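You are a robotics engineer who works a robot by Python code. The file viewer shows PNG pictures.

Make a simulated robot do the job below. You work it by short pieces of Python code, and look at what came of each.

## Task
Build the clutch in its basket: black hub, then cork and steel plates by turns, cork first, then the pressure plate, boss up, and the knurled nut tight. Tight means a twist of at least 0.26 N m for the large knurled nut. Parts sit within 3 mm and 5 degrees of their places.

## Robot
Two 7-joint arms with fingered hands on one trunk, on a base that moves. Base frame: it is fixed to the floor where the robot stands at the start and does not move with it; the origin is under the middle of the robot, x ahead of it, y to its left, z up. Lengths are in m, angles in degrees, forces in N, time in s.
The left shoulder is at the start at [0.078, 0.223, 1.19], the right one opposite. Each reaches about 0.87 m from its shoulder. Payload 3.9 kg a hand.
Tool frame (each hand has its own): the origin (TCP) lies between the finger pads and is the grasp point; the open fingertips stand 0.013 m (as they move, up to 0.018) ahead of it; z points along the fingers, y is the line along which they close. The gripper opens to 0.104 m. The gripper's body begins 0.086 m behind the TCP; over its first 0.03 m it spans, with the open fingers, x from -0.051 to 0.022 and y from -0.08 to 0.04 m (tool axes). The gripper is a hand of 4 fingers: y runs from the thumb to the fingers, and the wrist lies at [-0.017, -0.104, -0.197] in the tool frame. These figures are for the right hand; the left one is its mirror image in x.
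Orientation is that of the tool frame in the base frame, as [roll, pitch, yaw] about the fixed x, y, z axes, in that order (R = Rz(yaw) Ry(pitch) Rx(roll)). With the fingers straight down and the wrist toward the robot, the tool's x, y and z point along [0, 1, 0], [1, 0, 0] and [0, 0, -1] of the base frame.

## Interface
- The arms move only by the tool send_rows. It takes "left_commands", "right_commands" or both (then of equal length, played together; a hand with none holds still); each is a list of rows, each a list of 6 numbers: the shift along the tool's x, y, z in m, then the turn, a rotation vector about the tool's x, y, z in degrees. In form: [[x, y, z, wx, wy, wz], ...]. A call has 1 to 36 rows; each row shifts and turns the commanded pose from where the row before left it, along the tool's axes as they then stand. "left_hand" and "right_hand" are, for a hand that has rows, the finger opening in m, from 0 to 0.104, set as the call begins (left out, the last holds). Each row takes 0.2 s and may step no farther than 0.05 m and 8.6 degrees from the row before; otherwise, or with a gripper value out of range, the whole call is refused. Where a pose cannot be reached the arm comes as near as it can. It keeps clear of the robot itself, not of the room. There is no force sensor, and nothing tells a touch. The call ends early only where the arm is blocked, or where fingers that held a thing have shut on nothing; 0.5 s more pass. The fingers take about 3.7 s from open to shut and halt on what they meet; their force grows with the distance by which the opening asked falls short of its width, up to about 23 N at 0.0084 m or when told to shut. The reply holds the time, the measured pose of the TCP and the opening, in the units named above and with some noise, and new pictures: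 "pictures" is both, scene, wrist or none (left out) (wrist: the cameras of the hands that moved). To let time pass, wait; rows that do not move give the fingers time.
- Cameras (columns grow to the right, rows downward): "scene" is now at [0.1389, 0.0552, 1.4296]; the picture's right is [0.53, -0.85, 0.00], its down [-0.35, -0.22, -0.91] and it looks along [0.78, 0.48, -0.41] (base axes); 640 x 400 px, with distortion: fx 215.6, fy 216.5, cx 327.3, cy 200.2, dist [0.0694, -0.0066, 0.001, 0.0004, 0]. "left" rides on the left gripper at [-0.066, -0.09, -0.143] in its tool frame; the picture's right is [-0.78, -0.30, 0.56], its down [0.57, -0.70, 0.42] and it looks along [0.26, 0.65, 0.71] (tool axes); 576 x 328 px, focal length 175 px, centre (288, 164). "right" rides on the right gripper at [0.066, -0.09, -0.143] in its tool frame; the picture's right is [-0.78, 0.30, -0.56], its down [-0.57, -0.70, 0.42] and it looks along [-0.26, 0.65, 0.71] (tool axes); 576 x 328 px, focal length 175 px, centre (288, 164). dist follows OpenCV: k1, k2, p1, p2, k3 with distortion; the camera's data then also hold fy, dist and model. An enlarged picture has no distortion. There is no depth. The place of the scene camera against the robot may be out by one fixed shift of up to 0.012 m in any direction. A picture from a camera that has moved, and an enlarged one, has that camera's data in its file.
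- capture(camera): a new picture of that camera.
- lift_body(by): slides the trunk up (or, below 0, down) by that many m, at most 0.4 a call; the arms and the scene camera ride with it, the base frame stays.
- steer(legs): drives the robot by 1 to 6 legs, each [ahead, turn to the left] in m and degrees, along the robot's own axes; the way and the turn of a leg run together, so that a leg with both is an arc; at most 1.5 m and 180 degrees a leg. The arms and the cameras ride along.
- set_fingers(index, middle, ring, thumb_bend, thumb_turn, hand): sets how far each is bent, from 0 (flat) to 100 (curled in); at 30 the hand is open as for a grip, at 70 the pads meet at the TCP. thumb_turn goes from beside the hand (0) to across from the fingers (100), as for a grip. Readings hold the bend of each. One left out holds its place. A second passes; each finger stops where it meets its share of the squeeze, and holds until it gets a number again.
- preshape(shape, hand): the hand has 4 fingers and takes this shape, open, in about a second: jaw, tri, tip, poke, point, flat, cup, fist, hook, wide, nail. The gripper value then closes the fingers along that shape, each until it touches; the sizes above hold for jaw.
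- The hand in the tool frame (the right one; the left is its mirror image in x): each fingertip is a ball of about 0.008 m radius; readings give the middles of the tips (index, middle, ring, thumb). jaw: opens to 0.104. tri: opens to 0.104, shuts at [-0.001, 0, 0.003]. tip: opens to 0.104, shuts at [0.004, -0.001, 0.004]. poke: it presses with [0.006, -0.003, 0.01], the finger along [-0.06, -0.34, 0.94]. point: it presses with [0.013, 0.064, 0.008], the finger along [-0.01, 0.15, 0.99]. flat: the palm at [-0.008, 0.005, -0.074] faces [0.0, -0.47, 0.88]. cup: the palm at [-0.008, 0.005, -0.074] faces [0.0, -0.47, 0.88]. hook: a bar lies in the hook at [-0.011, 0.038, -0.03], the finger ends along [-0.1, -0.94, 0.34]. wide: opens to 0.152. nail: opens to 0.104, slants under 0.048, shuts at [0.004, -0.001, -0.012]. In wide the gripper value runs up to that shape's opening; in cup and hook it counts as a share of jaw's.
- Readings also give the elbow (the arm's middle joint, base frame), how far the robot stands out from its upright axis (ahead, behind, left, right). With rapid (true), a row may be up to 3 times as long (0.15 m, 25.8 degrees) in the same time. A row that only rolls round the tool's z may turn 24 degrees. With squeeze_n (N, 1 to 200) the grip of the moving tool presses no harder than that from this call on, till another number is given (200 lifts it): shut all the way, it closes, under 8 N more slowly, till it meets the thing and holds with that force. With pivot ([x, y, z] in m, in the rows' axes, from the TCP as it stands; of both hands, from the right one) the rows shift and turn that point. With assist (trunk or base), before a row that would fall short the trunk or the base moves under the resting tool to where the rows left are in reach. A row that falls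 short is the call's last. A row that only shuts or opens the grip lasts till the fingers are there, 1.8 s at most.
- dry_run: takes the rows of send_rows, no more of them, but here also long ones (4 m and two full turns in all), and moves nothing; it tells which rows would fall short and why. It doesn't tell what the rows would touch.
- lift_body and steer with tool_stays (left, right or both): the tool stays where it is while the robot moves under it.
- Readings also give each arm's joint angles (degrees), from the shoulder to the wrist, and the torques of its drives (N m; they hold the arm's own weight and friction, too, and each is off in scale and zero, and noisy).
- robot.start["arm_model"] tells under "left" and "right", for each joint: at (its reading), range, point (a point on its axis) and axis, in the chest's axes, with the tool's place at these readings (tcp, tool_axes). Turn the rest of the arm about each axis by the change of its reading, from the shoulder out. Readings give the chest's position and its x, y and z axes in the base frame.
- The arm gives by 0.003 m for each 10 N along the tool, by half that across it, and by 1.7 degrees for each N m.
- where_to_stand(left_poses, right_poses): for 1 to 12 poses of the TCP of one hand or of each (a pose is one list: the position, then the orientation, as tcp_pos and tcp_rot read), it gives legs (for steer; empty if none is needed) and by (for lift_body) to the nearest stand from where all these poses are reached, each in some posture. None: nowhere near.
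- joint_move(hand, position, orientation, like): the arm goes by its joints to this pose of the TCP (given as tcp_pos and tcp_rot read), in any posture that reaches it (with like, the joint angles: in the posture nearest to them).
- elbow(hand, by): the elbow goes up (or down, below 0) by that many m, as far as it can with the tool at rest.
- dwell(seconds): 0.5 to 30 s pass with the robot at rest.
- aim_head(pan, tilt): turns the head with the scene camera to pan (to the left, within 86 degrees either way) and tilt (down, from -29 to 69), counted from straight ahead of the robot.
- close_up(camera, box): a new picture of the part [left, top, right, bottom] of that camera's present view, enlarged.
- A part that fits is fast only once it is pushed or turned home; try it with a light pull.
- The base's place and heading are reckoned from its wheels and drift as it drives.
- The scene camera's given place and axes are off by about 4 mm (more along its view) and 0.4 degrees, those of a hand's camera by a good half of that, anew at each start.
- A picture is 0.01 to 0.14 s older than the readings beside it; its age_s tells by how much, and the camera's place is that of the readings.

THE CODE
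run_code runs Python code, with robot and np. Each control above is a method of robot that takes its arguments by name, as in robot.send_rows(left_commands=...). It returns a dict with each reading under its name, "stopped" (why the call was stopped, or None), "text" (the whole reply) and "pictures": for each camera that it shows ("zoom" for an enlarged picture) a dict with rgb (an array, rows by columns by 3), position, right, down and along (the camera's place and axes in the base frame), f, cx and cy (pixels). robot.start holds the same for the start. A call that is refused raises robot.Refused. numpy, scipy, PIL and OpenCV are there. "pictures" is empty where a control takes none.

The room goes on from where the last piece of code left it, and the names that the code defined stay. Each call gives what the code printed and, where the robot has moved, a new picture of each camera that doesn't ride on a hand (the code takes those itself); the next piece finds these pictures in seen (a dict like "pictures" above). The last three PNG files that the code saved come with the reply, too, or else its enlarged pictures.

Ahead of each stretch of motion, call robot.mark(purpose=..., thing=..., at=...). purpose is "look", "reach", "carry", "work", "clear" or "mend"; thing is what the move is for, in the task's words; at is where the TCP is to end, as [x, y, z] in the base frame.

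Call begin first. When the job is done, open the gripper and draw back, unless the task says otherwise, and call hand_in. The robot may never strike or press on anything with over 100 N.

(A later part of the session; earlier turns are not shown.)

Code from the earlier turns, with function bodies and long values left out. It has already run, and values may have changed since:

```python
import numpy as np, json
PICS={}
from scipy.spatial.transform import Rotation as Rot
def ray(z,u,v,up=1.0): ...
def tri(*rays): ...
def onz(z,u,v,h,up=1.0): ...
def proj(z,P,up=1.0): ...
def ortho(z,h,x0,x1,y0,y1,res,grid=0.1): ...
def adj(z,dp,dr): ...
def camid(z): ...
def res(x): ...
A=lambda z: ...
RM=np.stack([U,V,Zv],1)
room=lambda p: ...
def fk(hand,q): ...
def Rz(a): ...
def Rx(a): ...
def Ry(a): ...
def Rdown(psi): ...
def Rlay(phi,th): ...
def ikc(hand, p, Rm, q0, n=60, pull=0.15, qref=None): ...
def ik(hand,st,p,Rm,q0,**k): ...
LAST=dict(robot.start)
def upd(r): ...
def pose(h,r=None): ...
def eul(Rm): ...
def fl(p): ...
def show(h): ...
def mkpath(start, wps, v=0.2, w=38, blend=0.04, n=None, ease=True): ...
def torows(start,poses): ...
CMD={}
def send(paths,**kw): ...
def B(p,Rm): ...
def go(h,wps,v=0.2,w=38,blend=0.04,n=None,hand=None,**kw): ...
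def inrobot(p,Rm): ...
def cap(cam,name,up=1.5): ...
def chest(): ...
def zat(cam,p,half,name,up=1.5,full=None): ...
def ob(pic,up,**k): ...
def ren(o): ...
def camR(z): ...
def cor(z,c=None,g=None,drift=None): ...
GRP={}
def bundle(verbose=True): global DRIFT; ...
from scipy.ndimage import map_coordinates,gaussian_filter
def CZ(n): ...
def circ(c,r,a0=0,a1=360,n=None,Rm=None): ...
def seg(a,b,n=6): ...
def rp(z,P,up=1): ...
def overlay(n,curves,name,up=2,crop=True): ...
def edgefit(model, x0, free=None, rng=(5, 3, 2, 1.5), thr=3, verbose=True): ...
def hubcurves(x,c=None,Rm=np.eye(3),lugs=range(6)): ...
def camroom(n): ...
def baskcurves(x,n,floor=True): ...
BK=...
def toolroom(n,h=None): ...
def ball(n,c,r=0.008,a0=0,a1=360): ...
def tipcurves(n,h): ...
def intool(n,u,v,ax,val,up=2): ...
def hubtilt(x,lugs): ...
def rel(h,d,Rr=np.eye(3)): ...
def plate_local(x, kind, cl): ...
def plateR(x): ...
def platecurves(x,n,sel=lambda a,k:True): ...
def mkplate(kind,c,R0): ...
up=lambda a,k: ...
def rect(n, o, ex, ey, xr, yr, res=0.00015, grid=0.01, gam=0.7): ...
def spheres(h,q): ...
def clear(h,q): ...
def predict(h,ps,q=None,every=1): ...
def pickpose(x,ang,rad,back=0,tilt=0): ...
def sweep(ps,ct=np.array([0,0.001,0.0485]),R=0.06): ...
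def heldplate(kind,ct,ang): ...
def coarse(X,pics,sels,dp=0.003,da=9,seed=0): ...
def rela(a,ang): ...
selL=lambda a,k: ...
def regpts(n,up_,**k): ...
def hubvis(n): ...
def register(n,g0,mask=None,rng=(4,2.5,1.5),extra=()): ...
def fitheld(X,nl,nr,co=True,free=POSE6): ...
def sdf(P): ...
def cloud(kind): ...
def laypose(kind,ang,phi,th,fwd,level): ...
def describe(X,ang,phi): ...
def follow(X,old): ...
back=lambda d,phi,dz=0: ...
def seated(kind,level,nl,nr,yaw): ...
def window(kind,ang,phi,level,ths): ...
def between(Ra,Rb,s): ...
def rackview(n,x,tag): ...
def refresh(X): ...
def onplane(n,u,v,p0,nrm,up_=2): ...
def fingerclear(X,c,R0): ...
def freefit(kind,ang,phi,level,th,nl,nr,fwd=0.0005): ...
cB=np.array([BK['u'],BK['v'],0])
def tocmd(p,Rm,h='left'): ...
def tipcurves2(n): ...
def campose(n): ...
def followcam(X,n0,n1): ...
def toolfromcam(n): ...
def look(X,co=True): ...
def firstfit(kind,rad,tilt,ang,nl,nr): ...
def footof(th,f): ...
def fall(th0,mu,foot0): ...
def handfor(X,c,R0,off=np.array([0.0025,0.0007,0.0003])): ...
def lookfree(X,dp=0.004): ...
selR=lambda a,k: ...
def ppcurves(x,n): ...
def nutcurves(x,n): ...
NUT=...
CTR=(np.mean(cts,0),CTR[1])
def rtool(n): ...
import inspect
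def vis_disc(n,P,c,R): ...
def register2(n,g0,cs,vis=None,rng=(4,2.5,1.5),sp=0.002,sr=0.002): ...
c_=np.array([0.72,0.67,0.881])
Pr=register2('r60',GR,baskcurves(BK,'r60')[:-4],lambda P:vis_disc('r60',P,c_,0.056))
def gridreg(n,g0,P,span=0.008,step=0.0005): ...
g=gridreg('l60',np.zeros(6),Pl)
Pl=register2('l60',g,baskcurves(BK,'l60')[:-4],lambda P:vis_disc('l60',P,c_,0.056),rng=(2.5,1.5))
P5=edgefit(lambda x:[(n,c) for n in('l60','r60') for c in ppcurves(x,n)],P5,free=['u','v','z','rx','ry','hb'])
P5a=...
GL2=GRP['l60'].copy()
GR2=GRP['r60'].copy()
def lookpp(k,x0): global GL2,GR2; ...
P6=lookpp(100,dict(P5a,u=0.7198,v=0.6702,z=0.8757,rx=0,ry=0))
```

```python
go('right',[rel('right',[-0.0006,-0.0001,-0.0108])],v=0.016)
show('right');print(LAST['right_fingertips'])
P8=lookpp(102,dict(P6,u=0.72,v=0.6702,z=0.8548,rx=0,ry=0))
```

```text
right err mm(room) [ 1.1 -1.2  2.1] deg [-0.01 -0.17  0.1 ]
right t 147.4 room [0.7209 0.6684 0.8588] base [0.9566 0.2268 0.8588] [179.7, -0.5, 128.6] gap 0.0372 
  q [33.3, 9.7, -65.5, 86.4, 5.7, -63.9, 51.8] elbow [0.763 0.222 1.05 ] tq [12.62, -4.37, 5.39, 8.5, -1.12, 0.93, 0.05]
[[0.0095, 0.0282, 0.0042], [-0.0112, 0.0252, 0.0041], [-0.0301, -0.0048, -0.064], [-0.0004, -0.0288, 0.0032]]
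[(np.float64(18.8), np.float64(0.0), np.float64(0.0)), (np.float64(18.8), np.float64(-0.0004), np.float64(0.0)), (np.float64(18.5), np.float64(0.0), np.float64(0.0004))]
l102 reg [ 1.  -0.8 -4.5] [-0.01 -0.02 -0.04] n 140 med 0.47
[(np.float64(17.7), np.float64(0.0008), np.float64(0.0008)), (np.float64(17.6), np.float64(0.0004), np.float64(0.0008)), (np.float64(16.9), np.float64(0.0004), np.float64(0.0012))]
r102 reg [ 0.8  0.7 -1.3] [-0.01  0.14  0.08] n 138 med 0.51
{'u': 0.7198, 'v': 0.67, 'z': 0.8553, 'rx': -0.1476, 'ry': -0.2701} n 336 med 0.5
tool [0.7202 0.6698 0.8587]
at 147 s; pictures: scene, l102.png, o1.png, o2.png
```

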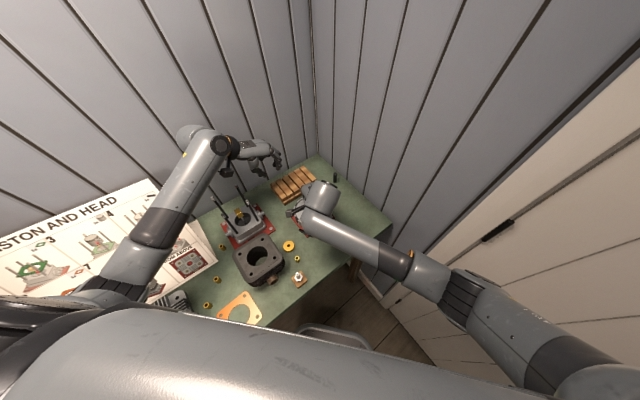

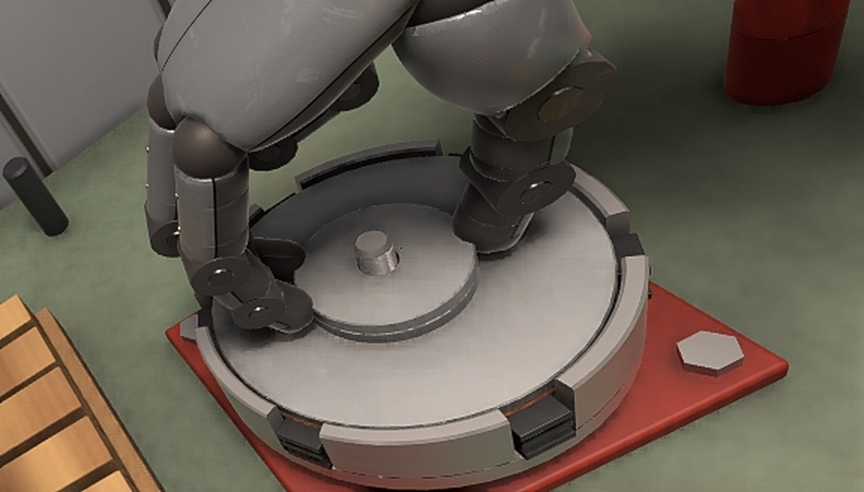

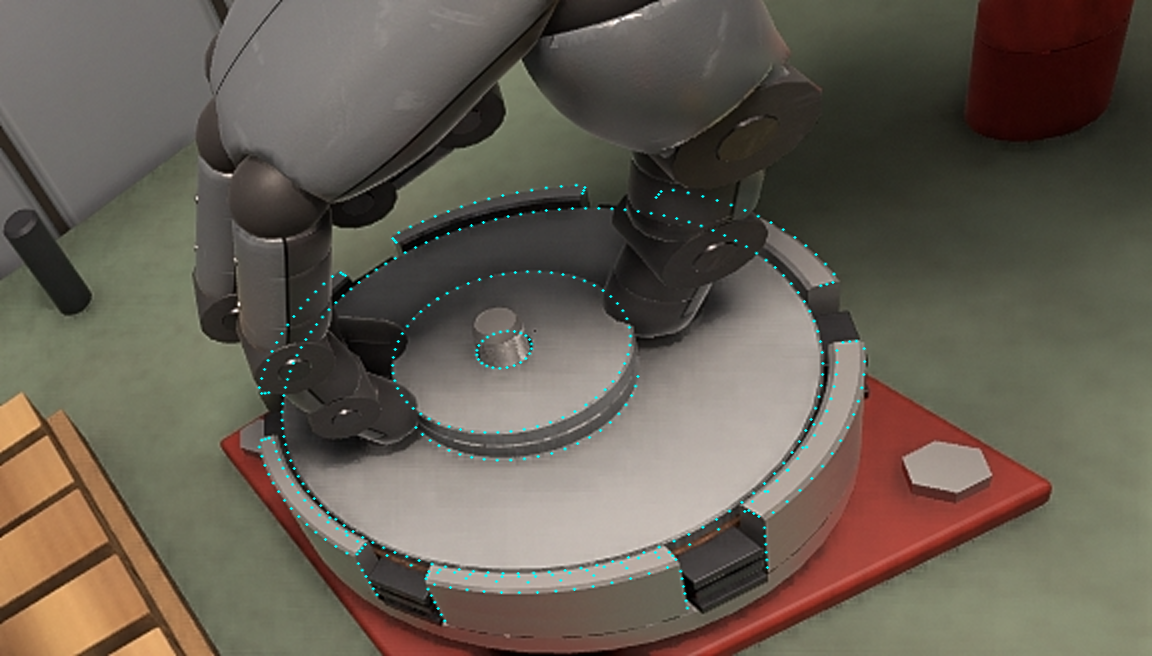

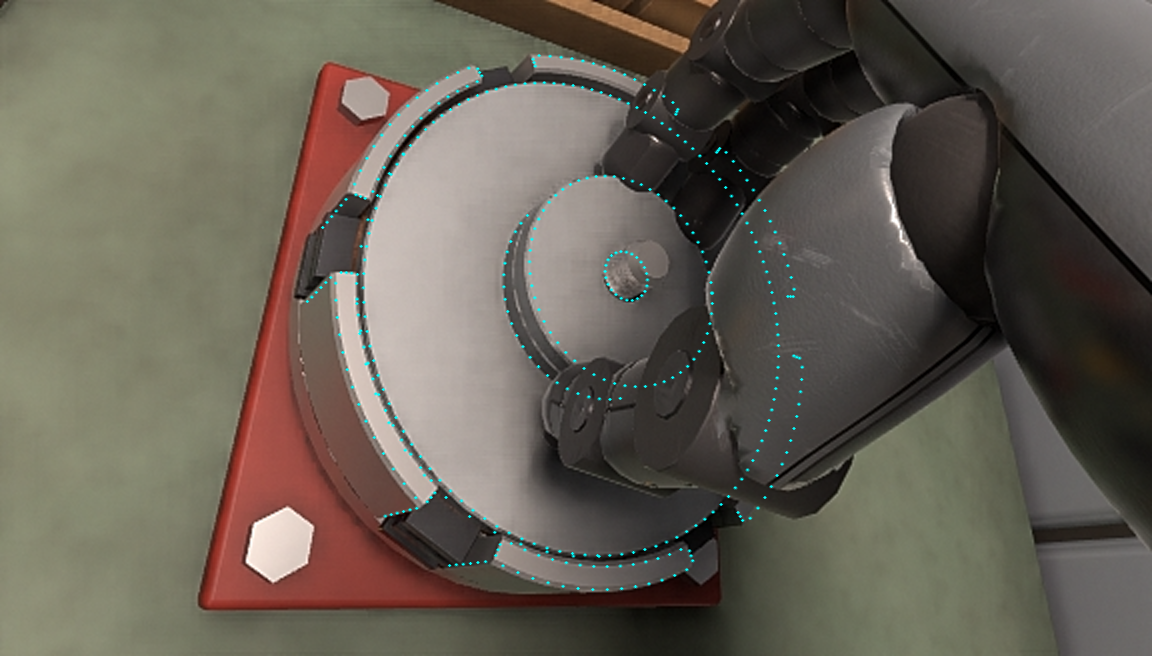

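```python
p0=room(CMD['right'][0]);Rc_=RM.T@CMD['right'][1]
w1=B([p0[0],p0[1],0.905],Rc_);w2=B([0.596,0.621,0.905],Rdown(90))
ps=mkpath(CMD['right'],[w1,w2],v=0.13,blend=0.025)
predict('right',ps+[B([0.5917,0.6191,0.86],Rdown(90)),B([0.5917,0.6191,0.817],Rdown(90))],every=3)
print(robot.dry_run(right_commands=torows(CMD['right'],ps))['text'][:100])
robot.mark(purpose='clear',thing='pressure plate',at=fl(w1[0]))
send({'right':[CMD['right']]},right_hand=0.05);show('right');print(LAST['right_fingertips'])
if LAST['right_finger_gap']>0.046:
    robot.mark(purpose='reach',thing='large knurled nut',at=fl(RM@[0.5917,0.6191,0.817]))
    send({'right':ps});show('right')
    zat('right',[0.59,0.61,0.815],0.075,'r103',1.5)
    zat('left',[0.60,0.61,0.82],0.075,'l103',1.5)
    zat('left',[0.72,0.67,0.85],0.075,'l104',1.5)
```

```text
0 [ 34.  10. -65.  87.   6. -65.  52.] 0.0 elbow [0.77 0.22 1.05] {'side': 0.084, 'back': 0.213, 'stud': 0.122, 'cyl': 0.127, 'poster': 0.261, 'arm': 0.121}
3 [ 34.  11. -65.  96.   9. -71.  48.] 0.0 elbow [0.77 0.22 1.06] {'side': 0.077, 'back': 0.223, 'stud': 0.128, 'cyl': 0.147, 'poster': 0.256, 'arm': 0.105}
6 [ 32.  12. -72. 104.  10. -70.  43.] 0.0 elbow [0.77 0.21 1.05] {'side': 0.081, 'back': 0.248, 'stud': 0.086, 'cyl': 0.094, 'poster': 0.237, 'arm': 0.109}
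9 [ 30.  12. -77. 100.   7. -64.  42.] 0.0 elbow [0.76 0.2  1.04] {'side': 0.092, 'back': 0.258, 'stud': 0.079, 'cyl': 0.041, 'poster': 0.219, 'arm': 0.136}
10 [ 28.  11. -79.  93.   4. -57.  44.] 0.0 elbow [0.75 0.2  1.04] {'side': 0.101, 'back': 0.258, 'stud': 0.079, 'cyl': 0.015, 'poster': 0.219, 'arm': 0.166}
every row is in reach
right fingertips at the last pose, as now bent (base frame): [[0.83, 0.277, 0.
right err mm(room) [ 1.1 -0.9  1.9] deg [ 0.03 -0.08  0.1 ]
right t 148.8 room [0.7209 0.6687 0.8586] base [0.9567 0.227  0.8586] [179.7, -0.6, 128.6] gap 0.0497 
  q [33.3, 9.6, -65.5, 86.3, 5.8, -63.8, 51.8] elbow [0.763 0.222 1.05 ] tq [12.82, -3.64, 5.3, 8.44, -0.95, 0.74, -0.01]
[[0.0098, 0.0328, 0.0036], [-0.011, 0.0314, 0.0042], [-0.0298, -0.0071, -0.0544], [-0.0011, -0.0352, 0.002]]
right err mm(room) [0.1 0.3 0.7] deg [-0.2 -0.1 -0.1]
right t 151.0 room [0.5961 0.6213 0.9057] base [0.8248 0.2472 0.9057] [-179.8, 0.1, 150.4] gap 0.0499 
  q [32.0, 11.8, -73.6, 105.7, 10.2, -70.7, 41.0] elbow [0.765 0.21  1.051] tq [9.94, -4.99, 5.75, 8.65, -0.86, 0.79, 0.03]
at 151 s; pictures: scene, r103.png, l103.png, l104.png
```

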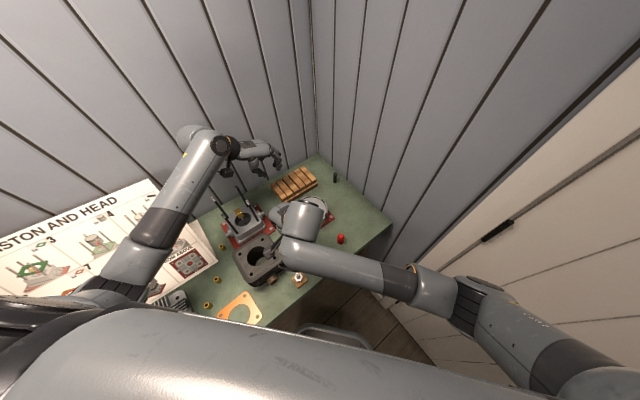

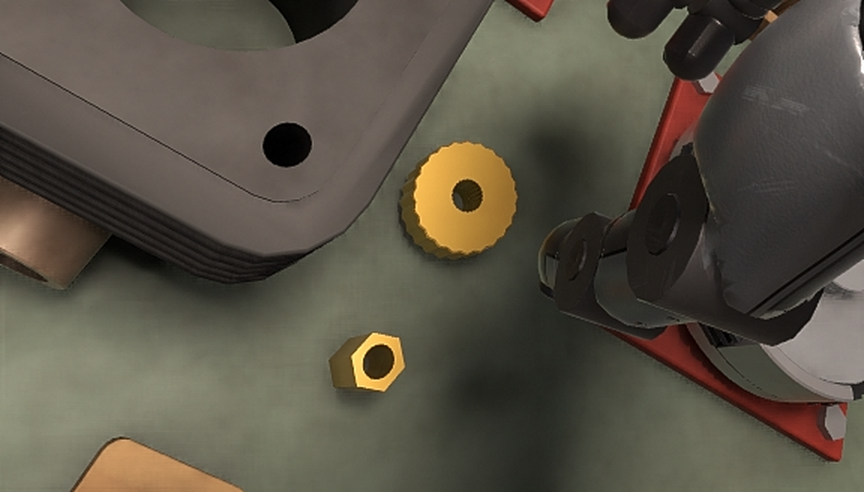

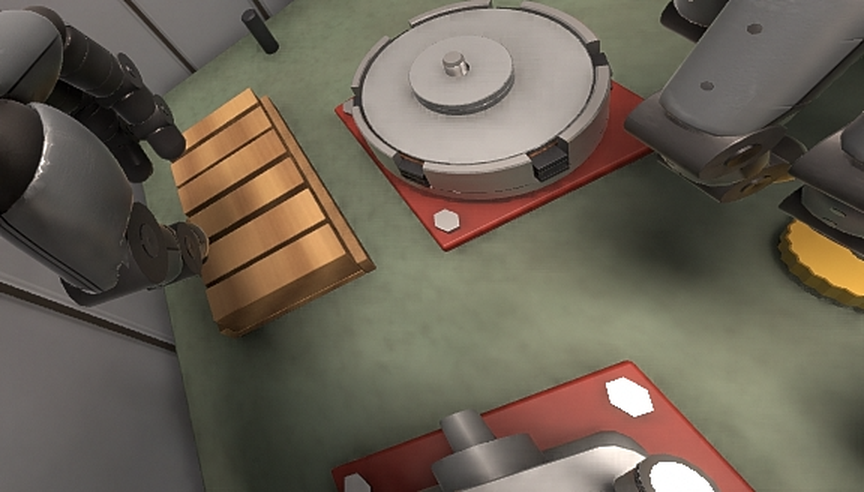

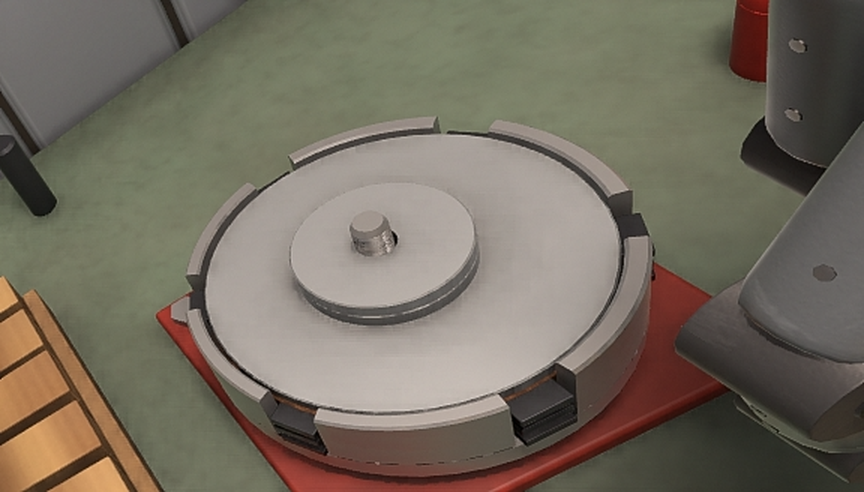

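```python
def avgpose(cam,n=8):
    ps=[robot.capture(camera=cam)['pictures'][cam] for i in range(n)]
    P=np.array([p['position'] for p in ps]);print('cam sd mm',(P.std(0)*1000).round(2))
    Rm=Rot.from_matrix([camR(p) for p in ps]);print('rot sd',np.degrees((Rm*Rm.mean().inv()).as_rotvec().std(0)).round(3))
    return P.mean(0),Rm.mean().as_matrix()
pm,Rmn=avgpose('right');print('tool',room(pm+Rmn@CTR[0]),room(CMD['right'][0]))
NS=[]
for i in range(5):
    n='r105_%d'%i;zat('right',[0.5917,0.6191,0.812],0.03,n,1.5)
    x=edgefit(lambda x:[(n,c) for c in nutcurves(x,n)[:2]],dict(NUT,z=0.8175),free=['u','v'],rng=(12,8,5,3))
    NS.append([x['u'],x['v']])
print(np.mean(NS,0))
overlay(n,nutcurves(x,n),'o1')
zat('right',[0.588,0.565,0.815],0.03,'r106',1.5)
zat('right',[0.57,0.62,0.87],0.12,'r107',1.5)
```

```text
cam sd mm [0. 0. 0.]
rot sd [0. 0. 0.]
tool [0.5957 0.6213 0.9061] [0.596 0.621 0.905]
{'u': 0.5912, 'v': 0.6183} n 108 med 0.64
{'u': 0.5912, 'v': 0.6183} n 108 med 0.64
{'u': 0.5912, 'v': 0.6183} n 108 med 0.64
{'u': 0.5912, 'v': 0.6183} n 108 med 0.65
{'u': 0.5912, 'v': 0.6183} n 108 med 0.66
[0.5912 0.6183]
at 151 s; pictures: o1.png, r106.png, r107.png
```

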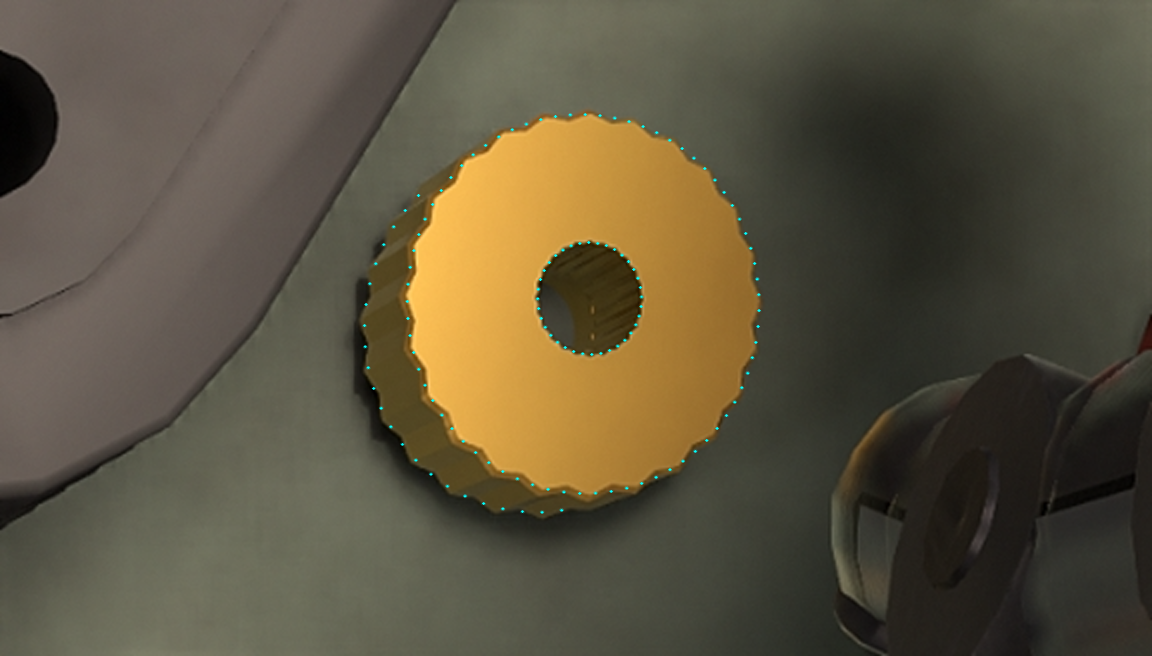

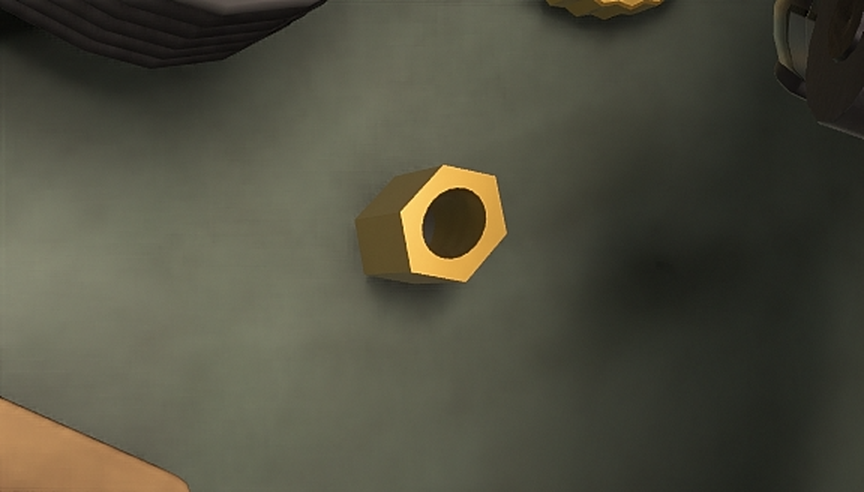

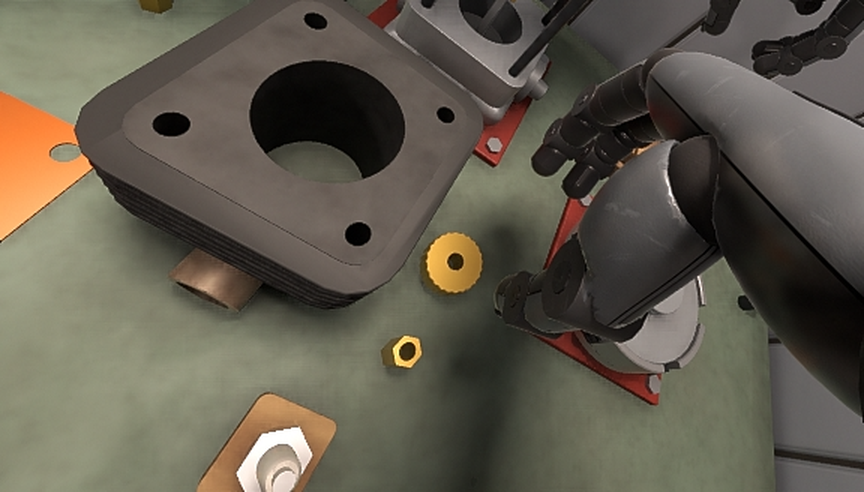

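```python
ez=np.array([0,0,1.])
top=[(444,165),(496,176),(507,233),(465,282),(411,272),(400,211)];bot=[(355,221),(365,274)]
for zt in(0.818,0.824):
    T=np.array([onplane('r106',*p,np.array([0,0,zt]),ez,1.5) for p in top]);print(zt,T.mean(0),np.linalg.norm(T-T.mean(0),axis=1).mean(),T[[5,4]])
print([onplane('r106',*p,np.array([0,0,0.7995]),ez,1.5) for p in bot])
for p in [(485,125),(475,160),(400,270),(385,286),(355,295)]: print('cyl',onplane('r107',*p,np.array([0,0,0.880]),ez,1.5))
def tri2(obs,up=2):
    A=np.zeros((3,3));b=np.zeros(3);L=[]
    for n,u,v in obs:
        o,d=ray(CZ(n),u,v,up);o=room(o);d=room(d);d/=np.linalg.norm(d);M=np.eye(3)-np.outer(d,d);A+=M;b+=M@o;L.append((o,M))
    X=np.linalg.solve(A,b);return X,max(np.linalg.norm(M@(X-o)) for o,M in L)
pt,Rt=rtool('r102');pt=pt+room(GRP['r102'][:3])
X,e=tri2([('r102',580,412),('l102',712,254)]);xt=Rt.T@(X-pt);print('thumb pin',xt,e)
for p in [(765,232),(755,265),(715,290),(700,320),(680,335),(640,335),(607,305),(670,275),(740,222)]:
    print(p,Rt.T@(onplane('l102',*p,X,Rt[:,0])-pt),Rt.T@(onplane('l102',*p,pt+Rt[:,0]*0.005,Rt[:,0])-pt))
```

```text
0.818 [0.5898 0.5656 0.818 ] 0.007711303016123779 [[0.5822 0.564  0.818 ]
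 [0.5875 0.5582 0.818 ]]
0.824 [0.5883 0.5647 0.824 ] 0.007510354956535357 [[0.5809 0.5631 0.824 ]
 [0.586  0.5575 0.824 ]]
[array([0.5812, 0.563 , 0.7995]), array([0.5862, 0.5578, 0.7995])]
cyl [0.5549 0.6668 0.88  ]
cyl [0.5597 0.6444 0.88  ]
cyl [0.5556 0.5803 0.88  ]
cyl [0.5538 0.5725 0.88  ]
cyl [0.546  0.5649 0.88  ]
thumb pin [ 0.0072 -0.0386 -0.0152] 0.0005624103950317334
(765, 232) [ 0.0072 -0.0464 -0.0176] [ 0.005  -0.0471 -0.015 ]
(755, 265) [ 0.0072 -0.0446 -0.0087] [ 0.005  -0.0453 -0.006 ]
(715, 290) [ 0.0072 -0.0381 -0.0046] [ 0.005  -0.0387 -0.0019]
(700, 320) [ 0.0072 -0.0352  0.0037] [ 0.005  -0.0358  0.0066]
(680, 335) [ 0.0072 -0.0316  0.0069] [ 0.005  -0.0321  0.0098]
(640, 335) [ 0.0072 -0.0248  0.003 ] [ 0.005  -0.0253  0.0059]
(607, 305) [ 0.0072 -0.0202 -0.0101] [ 0.005  -0.0206 -0.0074]
(670, 275) [ 0.0072 -0.0313 -0.0135] [ 0.005  -0.0318 -0.0109]
(740, 222) [ 0.0072 -0.0428 -0.0227] [ 0.005  -0.0435 -0.0201]
at 151 s; pictures: none, as the robot has not moved
```

```python
for p in [(493,2),(420,118),(345,232)]: print('cyl',onplane('r103',*p,np.array([0,0,0.882]),ez,1.5))
go('right',[B([0.5925,0.620,0.875],Rdown(90)),B([0.5915,0.6197,0.836],Rdown(90))],v=0.07,blend=0.02,hand=0.04)
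show('right');print(LAST['right_fingertips'])
n='r108';zat('right',[0.59,0.605,0.82],0.06,n,1.5)
N1=edgefit(lambda x:[(n,c) for c in nutcurves(x,n)[:1]],dict(NUT,u=0.5912,v=0.6183,z=0.8175),free=['u','v'],rng=(6,4,3))
print(rtool(n)[0])
overlay(n,nutcurves(N1,n)+tipcurves(n,'right'),'o1');
```

```text
cyl [0.5562 0.6427 0.882 ]
cyl [0.5553 0.604  0.882 ]
cyl [0.5541 0.5742 0.882 ]
right err mm(room) [0.8 0.5 0.7] deg [-0.2 -0.1 -0.1]
right t 152.7 room [0.5923 0.6202 0.8367] base [0.8209 0.2481 0.8367] [-179.8, 0.1, 150.4] gap 0.0399 
  q [29.1, 11.1, -77.8, 95.9, 5.6, -60.6, 43.2] elbow [0.752 0.199 1.039] tq [9.14, -4.67, 4.87, 8.92, -1.03, 0.86, 0.0]
[[0.0089, 0.0279, 0.0035], [-0.0113, 0.0281, 0.0037], [-0.0291, -0.0086, -0.0539], [0.0005, -0.0293, 0.0031]]
{'u': 0.5902, 'v': 0.6188} n 36 med 0.12
[0.5912 0.6211 0.8359]
at 153 s; pictures: scene, r108.png, o1.png
```

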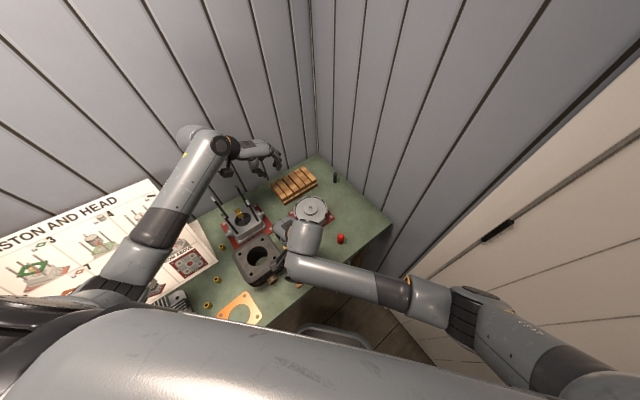

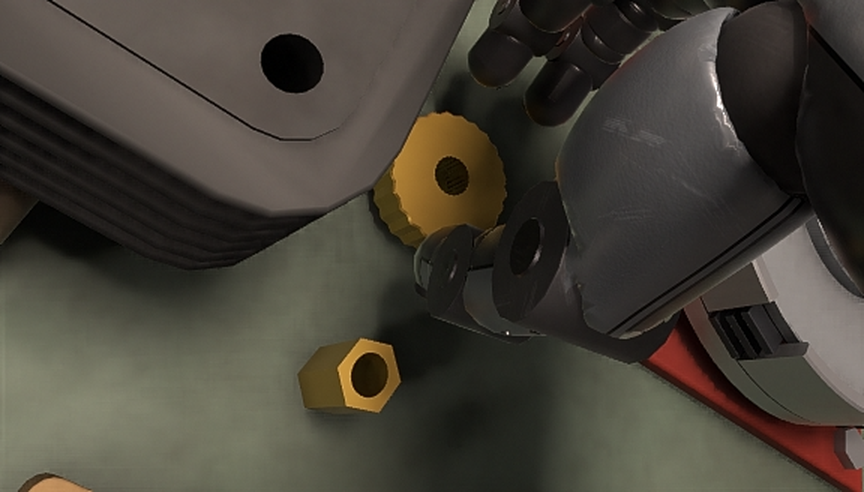

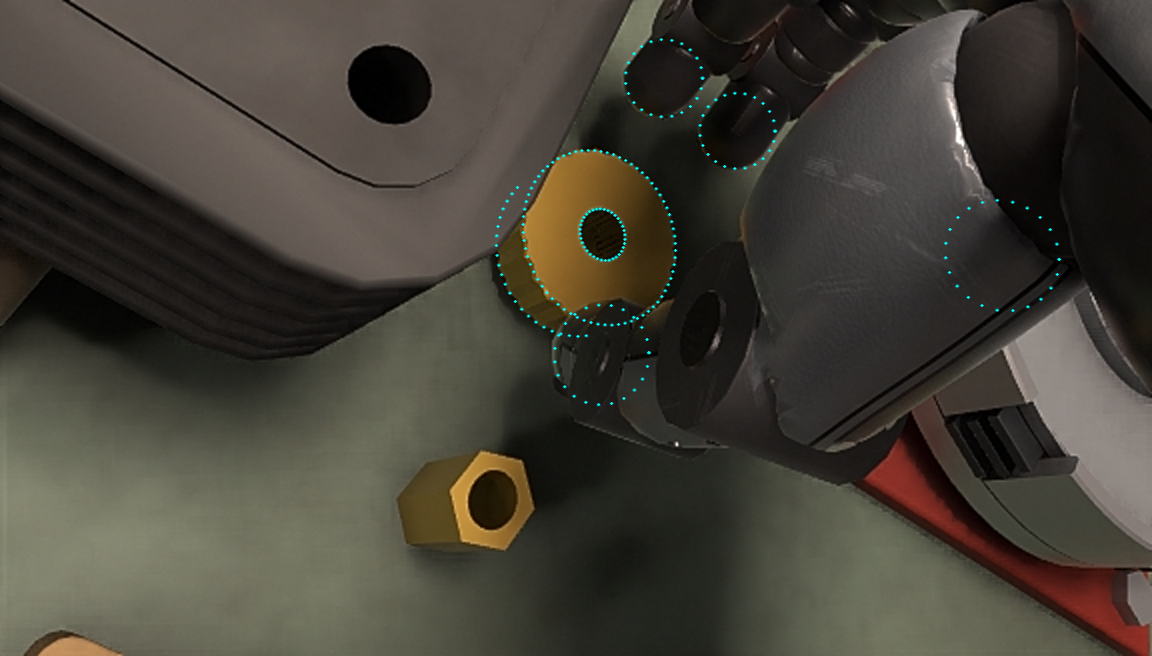

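```python
go('right',[rel('right',[-0.0011,-0.0005,-0.006]),rel('right',[-0.0011,-0.0005,-0.0192])],v=0.03,blend=0.003)
show('right');print(LAST['right_fingertips'])
n='r109';zat('right',[0.59,0.605,0.815],0.055,n,1.5)
N1=edgefit(lambda x:[(n,c) for c in nutcurves(x,n)[:1]],dict(NUT,u=0.5912,v=0.6183,z=0.8175),free=['u','v'],rng=(8,5,3))
print(rtool(n)[0])
overlay(n,nutcurves(N1,n)+tipcurves(n,'right')+[circ([0.5884,0.5648,0.824],0.0075)],'o1');
```

```text
right err mm(room) [-0.8  1.1  0.3] deg [-0.3 -0.1 -0.1]
right t 154.2 room [0.5896 0.6203 0.8171] base [0.8186 0.2495 0.8171] [-179.7, 0.1, 150.4] gap 0.0399 
  q [28.2, 10.3, -78.7, 92.7, 4.3, -57.8, 43.7] elbow [0.748 0.199 1.036] tq [9.12, -5.51, 4.71, 8.61, -1.0, 0.9, 0.01]
[[0.0089, 0.0279, 0.0035], [-0.0113, 0.0281, 0.0037], [-0.0291, -0.0086, -0.0539], [0.0005, -0.0293, 0.0031]]
{'u': 0.591, 'v': 0.6181} n 36 med 0.09
[0.5901 0.6205 0.817 ]
at 154 s; pictures: scene, r109.png, o1.png
```

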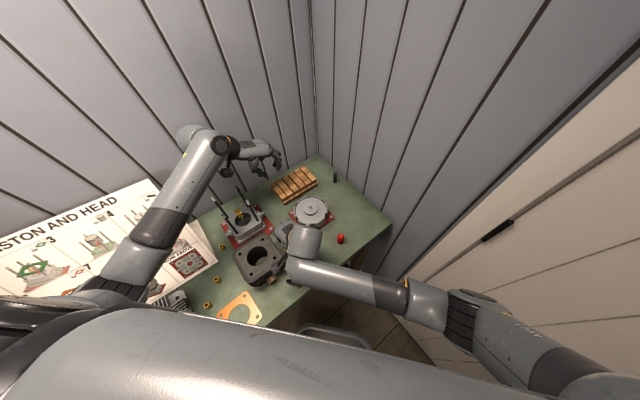

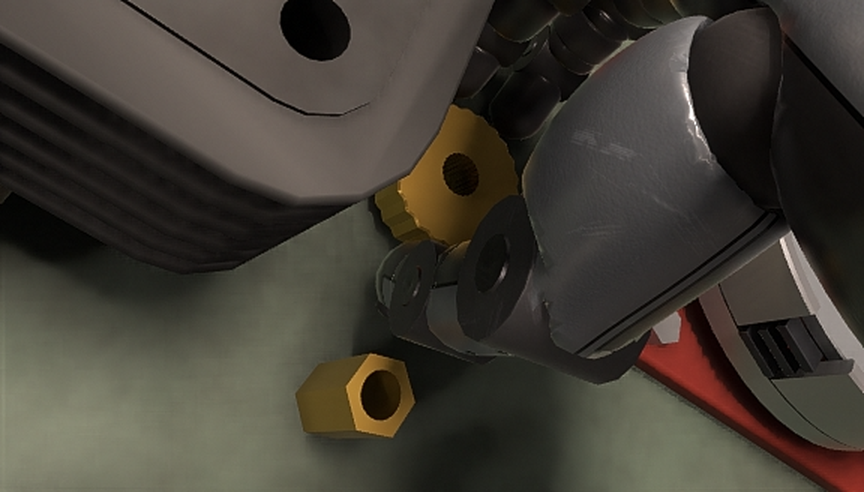

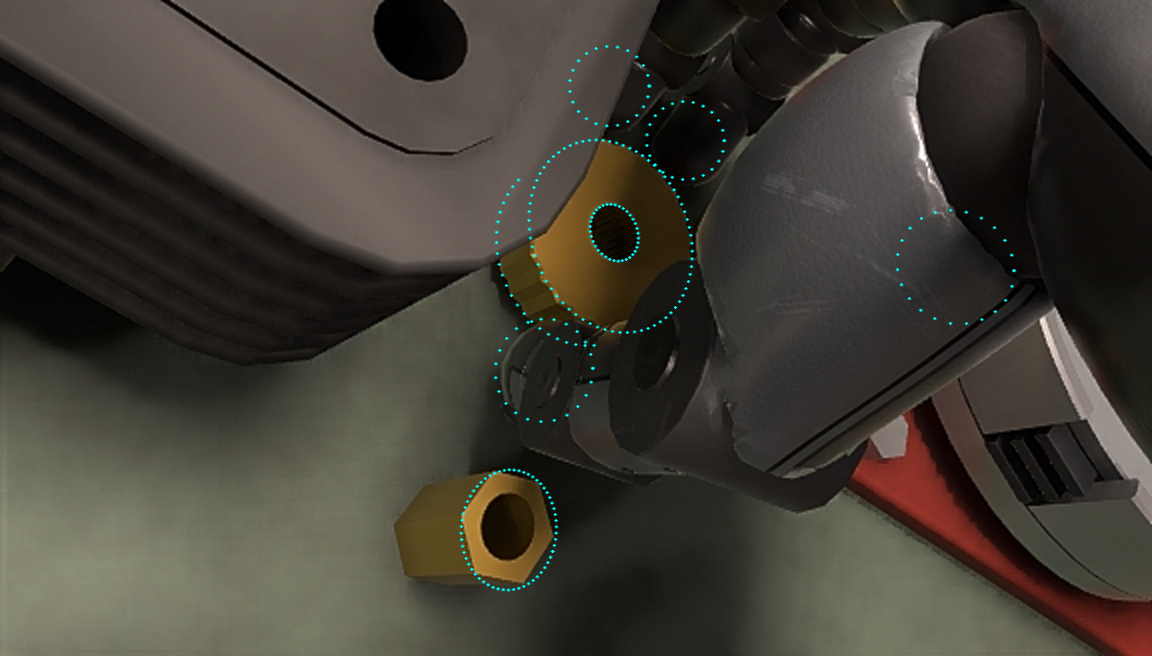

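```python
send({'right':[CMD['right']]},right_hand=0.0,squeeze_n=12)
show('right');print(LAST['right_fingertips']);print(LAST['text'][:400])
def looknut(n,x0,free=('u','v'),half=0.04,nc=1):
    zat('right',[x0['u'],x0['v'],x0['z']-0.004],half,n,1.5)
    x=edgefit(lambda x:[(n,c) for c in nutcurves(x,n)[:1]],x0,free=['u','v'],rng=(14,8,5,3),verbose=False)
    x=edgefit(lambda x:[(n,c) for c in nutcurves(x,n)[:nc]],x,free=list(free),rng=(5,3))
    pt,Rt=rtool(n);xt=Rt.T@(np.array([x['u'],x['v'],x['z']])-pt);print('tool',pt,'nut in tool',xt)
    overlay(n,nutcurves(x,n)+tipcurves(n,'right'),'o1');return x,xt
N2,nt=looknut('r110',dict(N1,v=N1['v']+0.001))
```

```text
right err mm(room) [-0.7  1.   0.3] deg [-0.2 -0.1 -0.1]
right t 155.7 room [0.5897 0.6202 0.8171] base [0.8186 0.2494 0.8171] [-179.8, 0.1, 150.4] gap 0.0291 
  q [28.1, 10.4, -78.7, 92.7, 4.3, -57.8, 43.7] elbow [0.748 0.199 1.036] tq [9.42, -5.18, 5.26, 8.95, -0.98, 0.9, 0.01]
[[0.0071, 0.0199, 0.0046], [-0.0111, 0.0191, 0.0031], [-0.03, -0.007, -0.0585], [-0.0003, -0.0274, 0.0035]]
t: 155.7
left_tcp_pos: [0.9835, 0.378, 0.9557]
left_tcp_rot: [170.4, 0.1, 60.7]
left_finger_gap: 0.0302
left_shape: tri
left_bend: [58.0, 59.0, 95.0, 58.0, 100.0]
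left_fingertips: [[-0.0084, 0.0232, 0.0047], [0.0112, 0.0236, 0.0046], [0.03, -0.0066, -0.0541], [0.0002, -0.0225, 0.0021]]
left_joint angles: [5.9, 36.6, -1.7, 108.9, 59.5, -67.2, -26.5]
left_joint torques: [6.91, 5.97, 7.22, 7.94, -0.4
{'u': 0.5913, 'v': 0.6168} n 36 med 0.19
tool [0.5902 0.6205 0.8169] nut in tool [-0.0011 -0.0036 -0.0006]
at 156 s; pictures: scene, r110.png, o1.png
```

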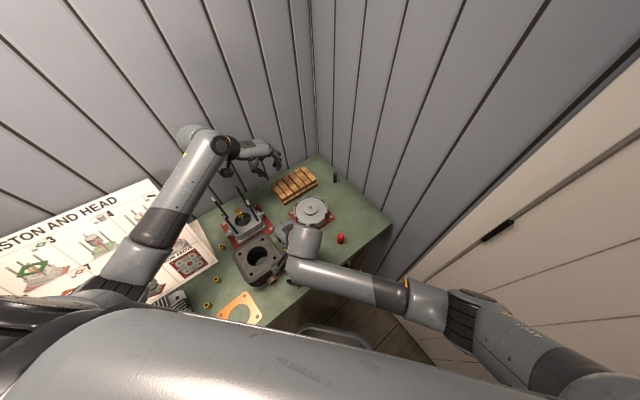

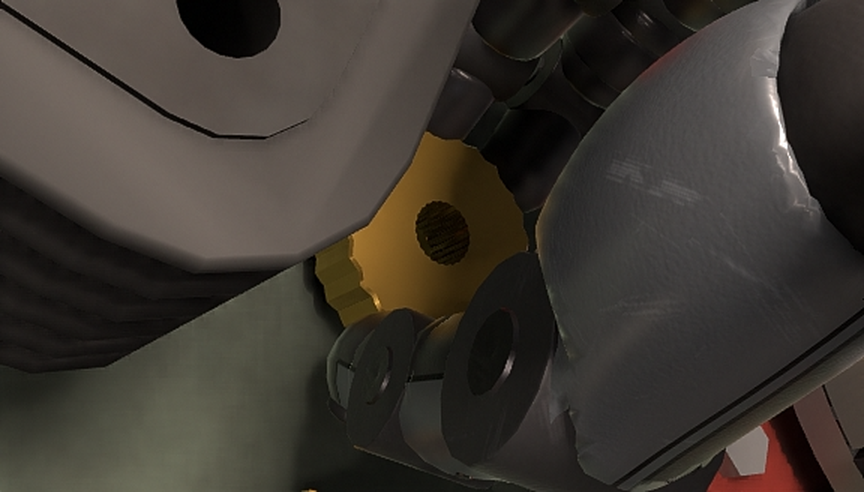

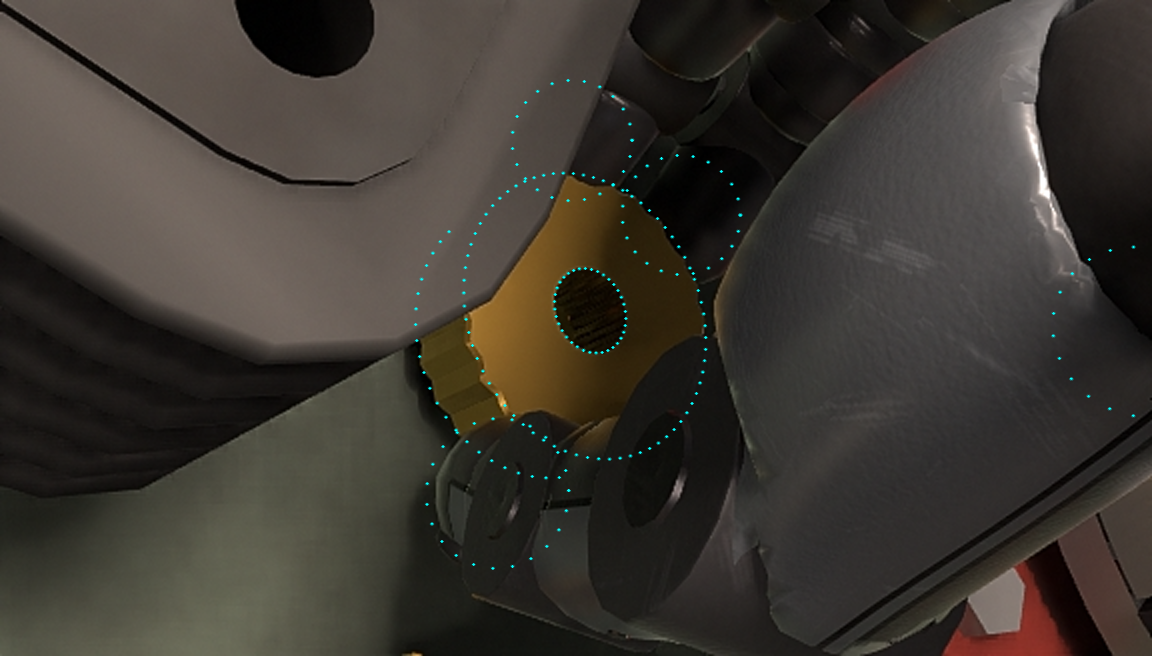

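```python
nt0=nt.copy()
def npose(psi,ztop,nt,c=None,tilt=np.eye(3)):
    c=cB if c is None else c
    R_=tilt@Rdown(psi);return B(np.array([c[0],c[1],ztop])-R_@nt,R_)
p0=room(CMD['right'][0])
w1=B([p0[0]+0.002,p0[1]+0.002,0.85],Rdown(90));w1b=B([p0[0]+0.02,p0[1]+0.008,0.9],Rdown(90))
ps=mkpath(CMD['right'],[w1,w1b,npose(150,0.895,nt)],v=0.1,blend=0.025)
q=predict('right',ps,every=3)
print('up');predict('right',[npose(a,0.88,nt) for a in range(150,201,5)],q,every=2)
print('down');predict('right',[npose(a,0.88,nt) for a in range(150,-21,-5)],q,every=2)
print([j['range'] for j in robot.start['arm_model']['right']['joints']] if 'joints' in robot.start['arm_model']['right'] else robot.start['arm_model']['right'])
for hi,lo in((150,20),(170,10),(180,0)):
    print(hi,lo,robot.dry_run(right_commands=torows(CMD['right'],[w1,w1b,npose(hi,0.895,nt)]+[npose(a,0.88,nt) for a in range(hi,lo-1,-10)]))['text'][:400])
```

```text
0 [ 28.  11. -78.  94.   5. -58.  43.] 0.0 elbow [0.75 0.2  1.04] {'side': 0.1, 'back': 0.257, 'stud': 0.078, 'cyl': 0.017, 'poster': 0.218, 'arm': 0.161}
3 [ 31.  12. -75. 101.   9. -65.  42.] 0.0 elbow [0.76 0.2  1.04] {'side': 0.086, 'back': 0.253, 'stud': 0.078, 'cyl': 0.055, 'poster': 0.223, 'arm': 0.126}
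6 [ 37.  16. -71. 103.  23. -62.  29.] 0.0 elbow [0.8  0.21 1.07] {'side': 0.054, 'back': 0.24, 'stud': 0.084, 'cyl': 0.093, 'poster': 0.239, 'arm': 0.11}
9 [ 48.  21. -70.  97.  52. -53.  -1.] 0.0 elbow [0.84 0.23 1.11] {'side': 0.014, 'back': 0.221, 'stud': 0.098, 'cyl': 0.116, 'poster': 0.261, 'arm': 0.1}
12 [ 57.  18. -68.  81.  82. -56. -39.] 0.0 elbow [0.84 0.27 1.15] {'side': 0.008, 'back': 0.203, 'stud': 0.12, 'cyl': 0.143, 'poster': 0.285, 'arm': 0.09}
14 [ 60.  15. -66.  74.  89. -61. -52.] 0.0 elbow [0.83 0.29 1.16] {'side': 0.016, 'back': 0.197, 'stud': 0.129, 'cyl': 0.152, 'poster': 0.294, 'arm': 0.089}
up
0 [ 59.  14. -67.  71.  88. -60. -54.] 0.0 elbow [0.83 0.29 1.15] {'side': 0.021, 'back': 0.197, 'stud': 0.129, 'cyl': 0.145, 'poster': 0.294, 'arm': 0.095}
2 [ 61.  10. -66.  64.  93. -66. -66.] 0.0 elbow [0.82 0.31 1.16] {'side': 0.033, 'back': 0.198, 'stud': 0.126, 'cyl': 0.143, 'poster': 0.292, 'arm': 0.094}
4 [ 64.   6. -65.  55.  97. -73. -79.] 0.0 elbow [0.8  0.33 1.17] {'side': 0.046, 'back': 0.198, 'stud': 0.124, 'cyl': 0.14, 'poster': 0.29, 'arm': 0.094}
6 [ 67.  -0. -64.  44.  99. -80. -91.] 0.0 elbow [0.78 0.35 1.18] {'side': 0.047, 'back': 0.186, 'stud': 0.123, 'cyl': 0.138, 'poster': 0.288, 'arm': 0.095}
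8 [  74.  -12.  -61.   21.   99.  -87. -108.] 0.001 elbow [0.72 0.39 1.2 ] {'side': 0.052, 'back': 0.162, 'stud': 0.121, 'cyl': 0.136, 'poster': 0.287, 'arm': 0.087}
10 [  76.  -18.  -57.   13.   92.  -92. -119.] 0.0158 elbow [0.74 0.37 1.19] {'side': 0.063, 'back': 0.157, 'stud': 0.123, 'cyl': 0.132, 'poster': 0.287, 'arm': 0.076}
down
0 [ 59.  14. -67.  71.  88. -60. -54.] 0.0 elbow [0.83 0.29 1.15] {'side': 0.021, 'back': 0.197, 'stud': 0.129, 'cyl': 0.145, 'poster': 0.294, 'arm': 0.095}
2 [ 57.  17. -69.  78.  82. -54. -39.] 0.0 elbow [0.84 0.27 1.15] {'side': 0.012, 'back': 0.197, 'stud': 0.131, 'cyl': 0.147, 'poster': 0.297, 'arm': 0.096}
4 [ 55.  20. -70.  83.  73. -49. -24.] 0.0 elbow [0.84 0.26 1.14] {'side': 0.006, 'back': 0.198, 'stud': 0.134, 'cyl': 0.149, 'poster': 0.299, 'arm': 0.097}
6 [ 53.  21. -72.  86.  61. -47.  -8.] 0.0 elbow [0.84 0.25 1.13] {'side': 0.005, 'back': 0.198, 'stud': 0.136, 'cyl': 0.152, 'poster': 0.302, 'arm': 0.098}
8 [ 50.  21. -72.  89.  49. -48.   8.] 0.0 elbow [0.84 0.24 1.12] {'side': 0.01, 'back': 0.2, 'stud': 0.139, 'cyl': 0.153, 'poster': 0.304, 'arm': 0.1}
10 [ 47.  20. -71.  90.  37. -51.  21.] 0.0 elbow [0.83 0.23 1.11] {'side': 0.02, 'back': 0.201, 'stud': 0.141, 'cyl': 0.155, 'poster': 0.307, 'arm': 0.102}
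12 [ 44.  18. -70.  91.  27. -55.  33.] 0.0 elbow [0.82 0.23 1.09] {'side': 0.033, 'back': 0.203, 'stud': 0.143, 'cyl': 0.153, 'poster': 0.298, 'arm': 0.105}
14 [ 41.  15. -69.  90.  18. -60.  44.] 0.0 elbow [0.8  0.23 1.08] {'side': 0.047, 'back': 0.205, 'stud': 0.143, 'cyl': 0.145, 'poster': 0.279, 'arm': 0.107}
16 [ 39.  12. -68.  89.  11. -65.  53.] 0.0 elbow [0.79 0.23 1.07] {'side': 0.062, 'back': 0.208, 'stud': 0.125, 'cyl': 0.14, 'poster': 0.261, 'arm': 0.109}
18 [ 38.   9. -68.  87.   6. -71.  62.] 0.0 elbow [0.77 0.24 1.06] {'side': 0.077, 'back': 0.21, 'stud': 0.107, 'cyl': 0.134, 'poster': 0.244, 'arm': 0.102}
20 [ 37.   6. -67.  84.   1. -77.  70.] 0.0 elbow [0.76 0.25 1.06] {'side': 0.093, 'back': 0.213, 'stud': 0.091, 'cyl': 0.125, 'poster': 0.229, 'arm': 0.085}
22 [ 36.   2. -67.  81.  -3. -82.  78.] 0.0 elbow [0.74 0.26 1.06] {'side': 0.109, 'back': 0.215, 'stud': 0.076, 'cyl': 0.119, 'poster': 0.217, 'arm': 0.07}
24 [ 36.  -2. -66.  76.  -5. -88.  86.] 0.0 elbow [0.73 0.27 1.06] {'side': 0.125, 'back': 0.213, 'stud': 0.065, 'cyl': 0.114, 'poster': 0.21, 'arm': 0.057}
26 [ 37.  -6. -64.  71.  -7. -92.  93.] 0.0 elbow [0.71 0.28 1.06] {'side': 0.141, 'back': 0.194, 'stud': 0.06, 'cyl': 0.112, 'poster': 0.207, 'arm': 0.05}
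28 [ 38. -11. -62.  65.  -8. -97. 100.] 0.0 elbow [0.69 0.3  1.07] {'side': 0.157, 'back': 0.177, 'stud': 0.061, 'cyl': 0.111, 'poster': 0.195, 'arm': 0.048}
30 [  39.  -15.  -60.   59.   -8. -100.  108.] 0.0 elbow [0.68 0.31 1.08] {'side': 0.159, 'back': 0.161, 'stud': 0.068, 'cyl': 0.112, 'poster': 0.18, 'arm': 0.034}
32 [  42.  -20.  -57.   51.   -8. -103.  115.] 0.0 elbow [0.66 0.33 1.09] {'side': 0.161, 'back': 0.147, 'stud': 0.055, 'cyl': 0.113, 'poster': 0.166, 'arm': 0.018}
34 [  46.  -23.  -54.   43.   -5. -105.  124.] 0.0114 elbow [0.66 0.34 1.11] {'side': 0.155, 'back': 0.137, 'stud': 0.044, 'cyl': 0.113, 'poster': 0.163, 'arm': 0.008}
{'at': [78.01, 50.53, -40.98, 103.21, -118.22, 100.44, -122.2], 'range': [[-66.0, 170.0], [-23.0, 147.0], [-147.0, 147.0], [2.0, 144.0], [-164.0, 164.0], [-115.0, 115.0], [-172.0, 172.0]], 'point': [[0.0698, -0.1536, 0.0001], [0.0899, -0.2183, 0.0156], [0.1608, -0.2683, 0.0153], [0.3414, -0.3635, 0.0287], [0.4022, -0.2846, 0.0821], [0.4322, -0.0589, 0.1574], [0.4653, -0.0589, 0.1135]], 'axis': [[-0.0001, -0.9554, 0.2955], [-0.2076, -0.289, -0.9345], [0.8172, -0.5763, -0.0033], [-0.2697, -0.3875, 0.8815], [0.309, 0.8322, 0.4604], [-0.676, 0.5327, -0.5091], [0.6019, 0.0005, -0.7986]], 'slides': [False, False, False, False, False, False, False], 'tcp': [0.5367, -0.042, -0.0391], 'tool_axes': [[-0.0005, 1.0, 0.0003], [1.0, 0.0005, 0.0001], [0.0001, 0.0003, -1.0]]}
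150 20 every row is in reach
right fingertips at the last pose, as now bent (base frame): [[0.98, 0.234, 0.876], [0.976, 0.216, 0.877], [0.948, 0.201, 0.939], [0.933, 0.234, 0.877]]
170 10 every row is in reach
right fingertips at the last pose, as now bent (base frame): [[0.98, 0.23, 0.876], [0.974, 0.212, 0.877], [0.943, 0.203, 0.939], [0.934, 0.238, 0.877]]
180 0 every row is in reach
right fingertips at the last pose, as now bent (base frame): [[0.98, 0.226, 0.876], [0.971, 0.209, 0.877], [0.939, 0.206, 0.939], [0.936, 0.242, 0.877]]
at 156 s; pictures: scene
```

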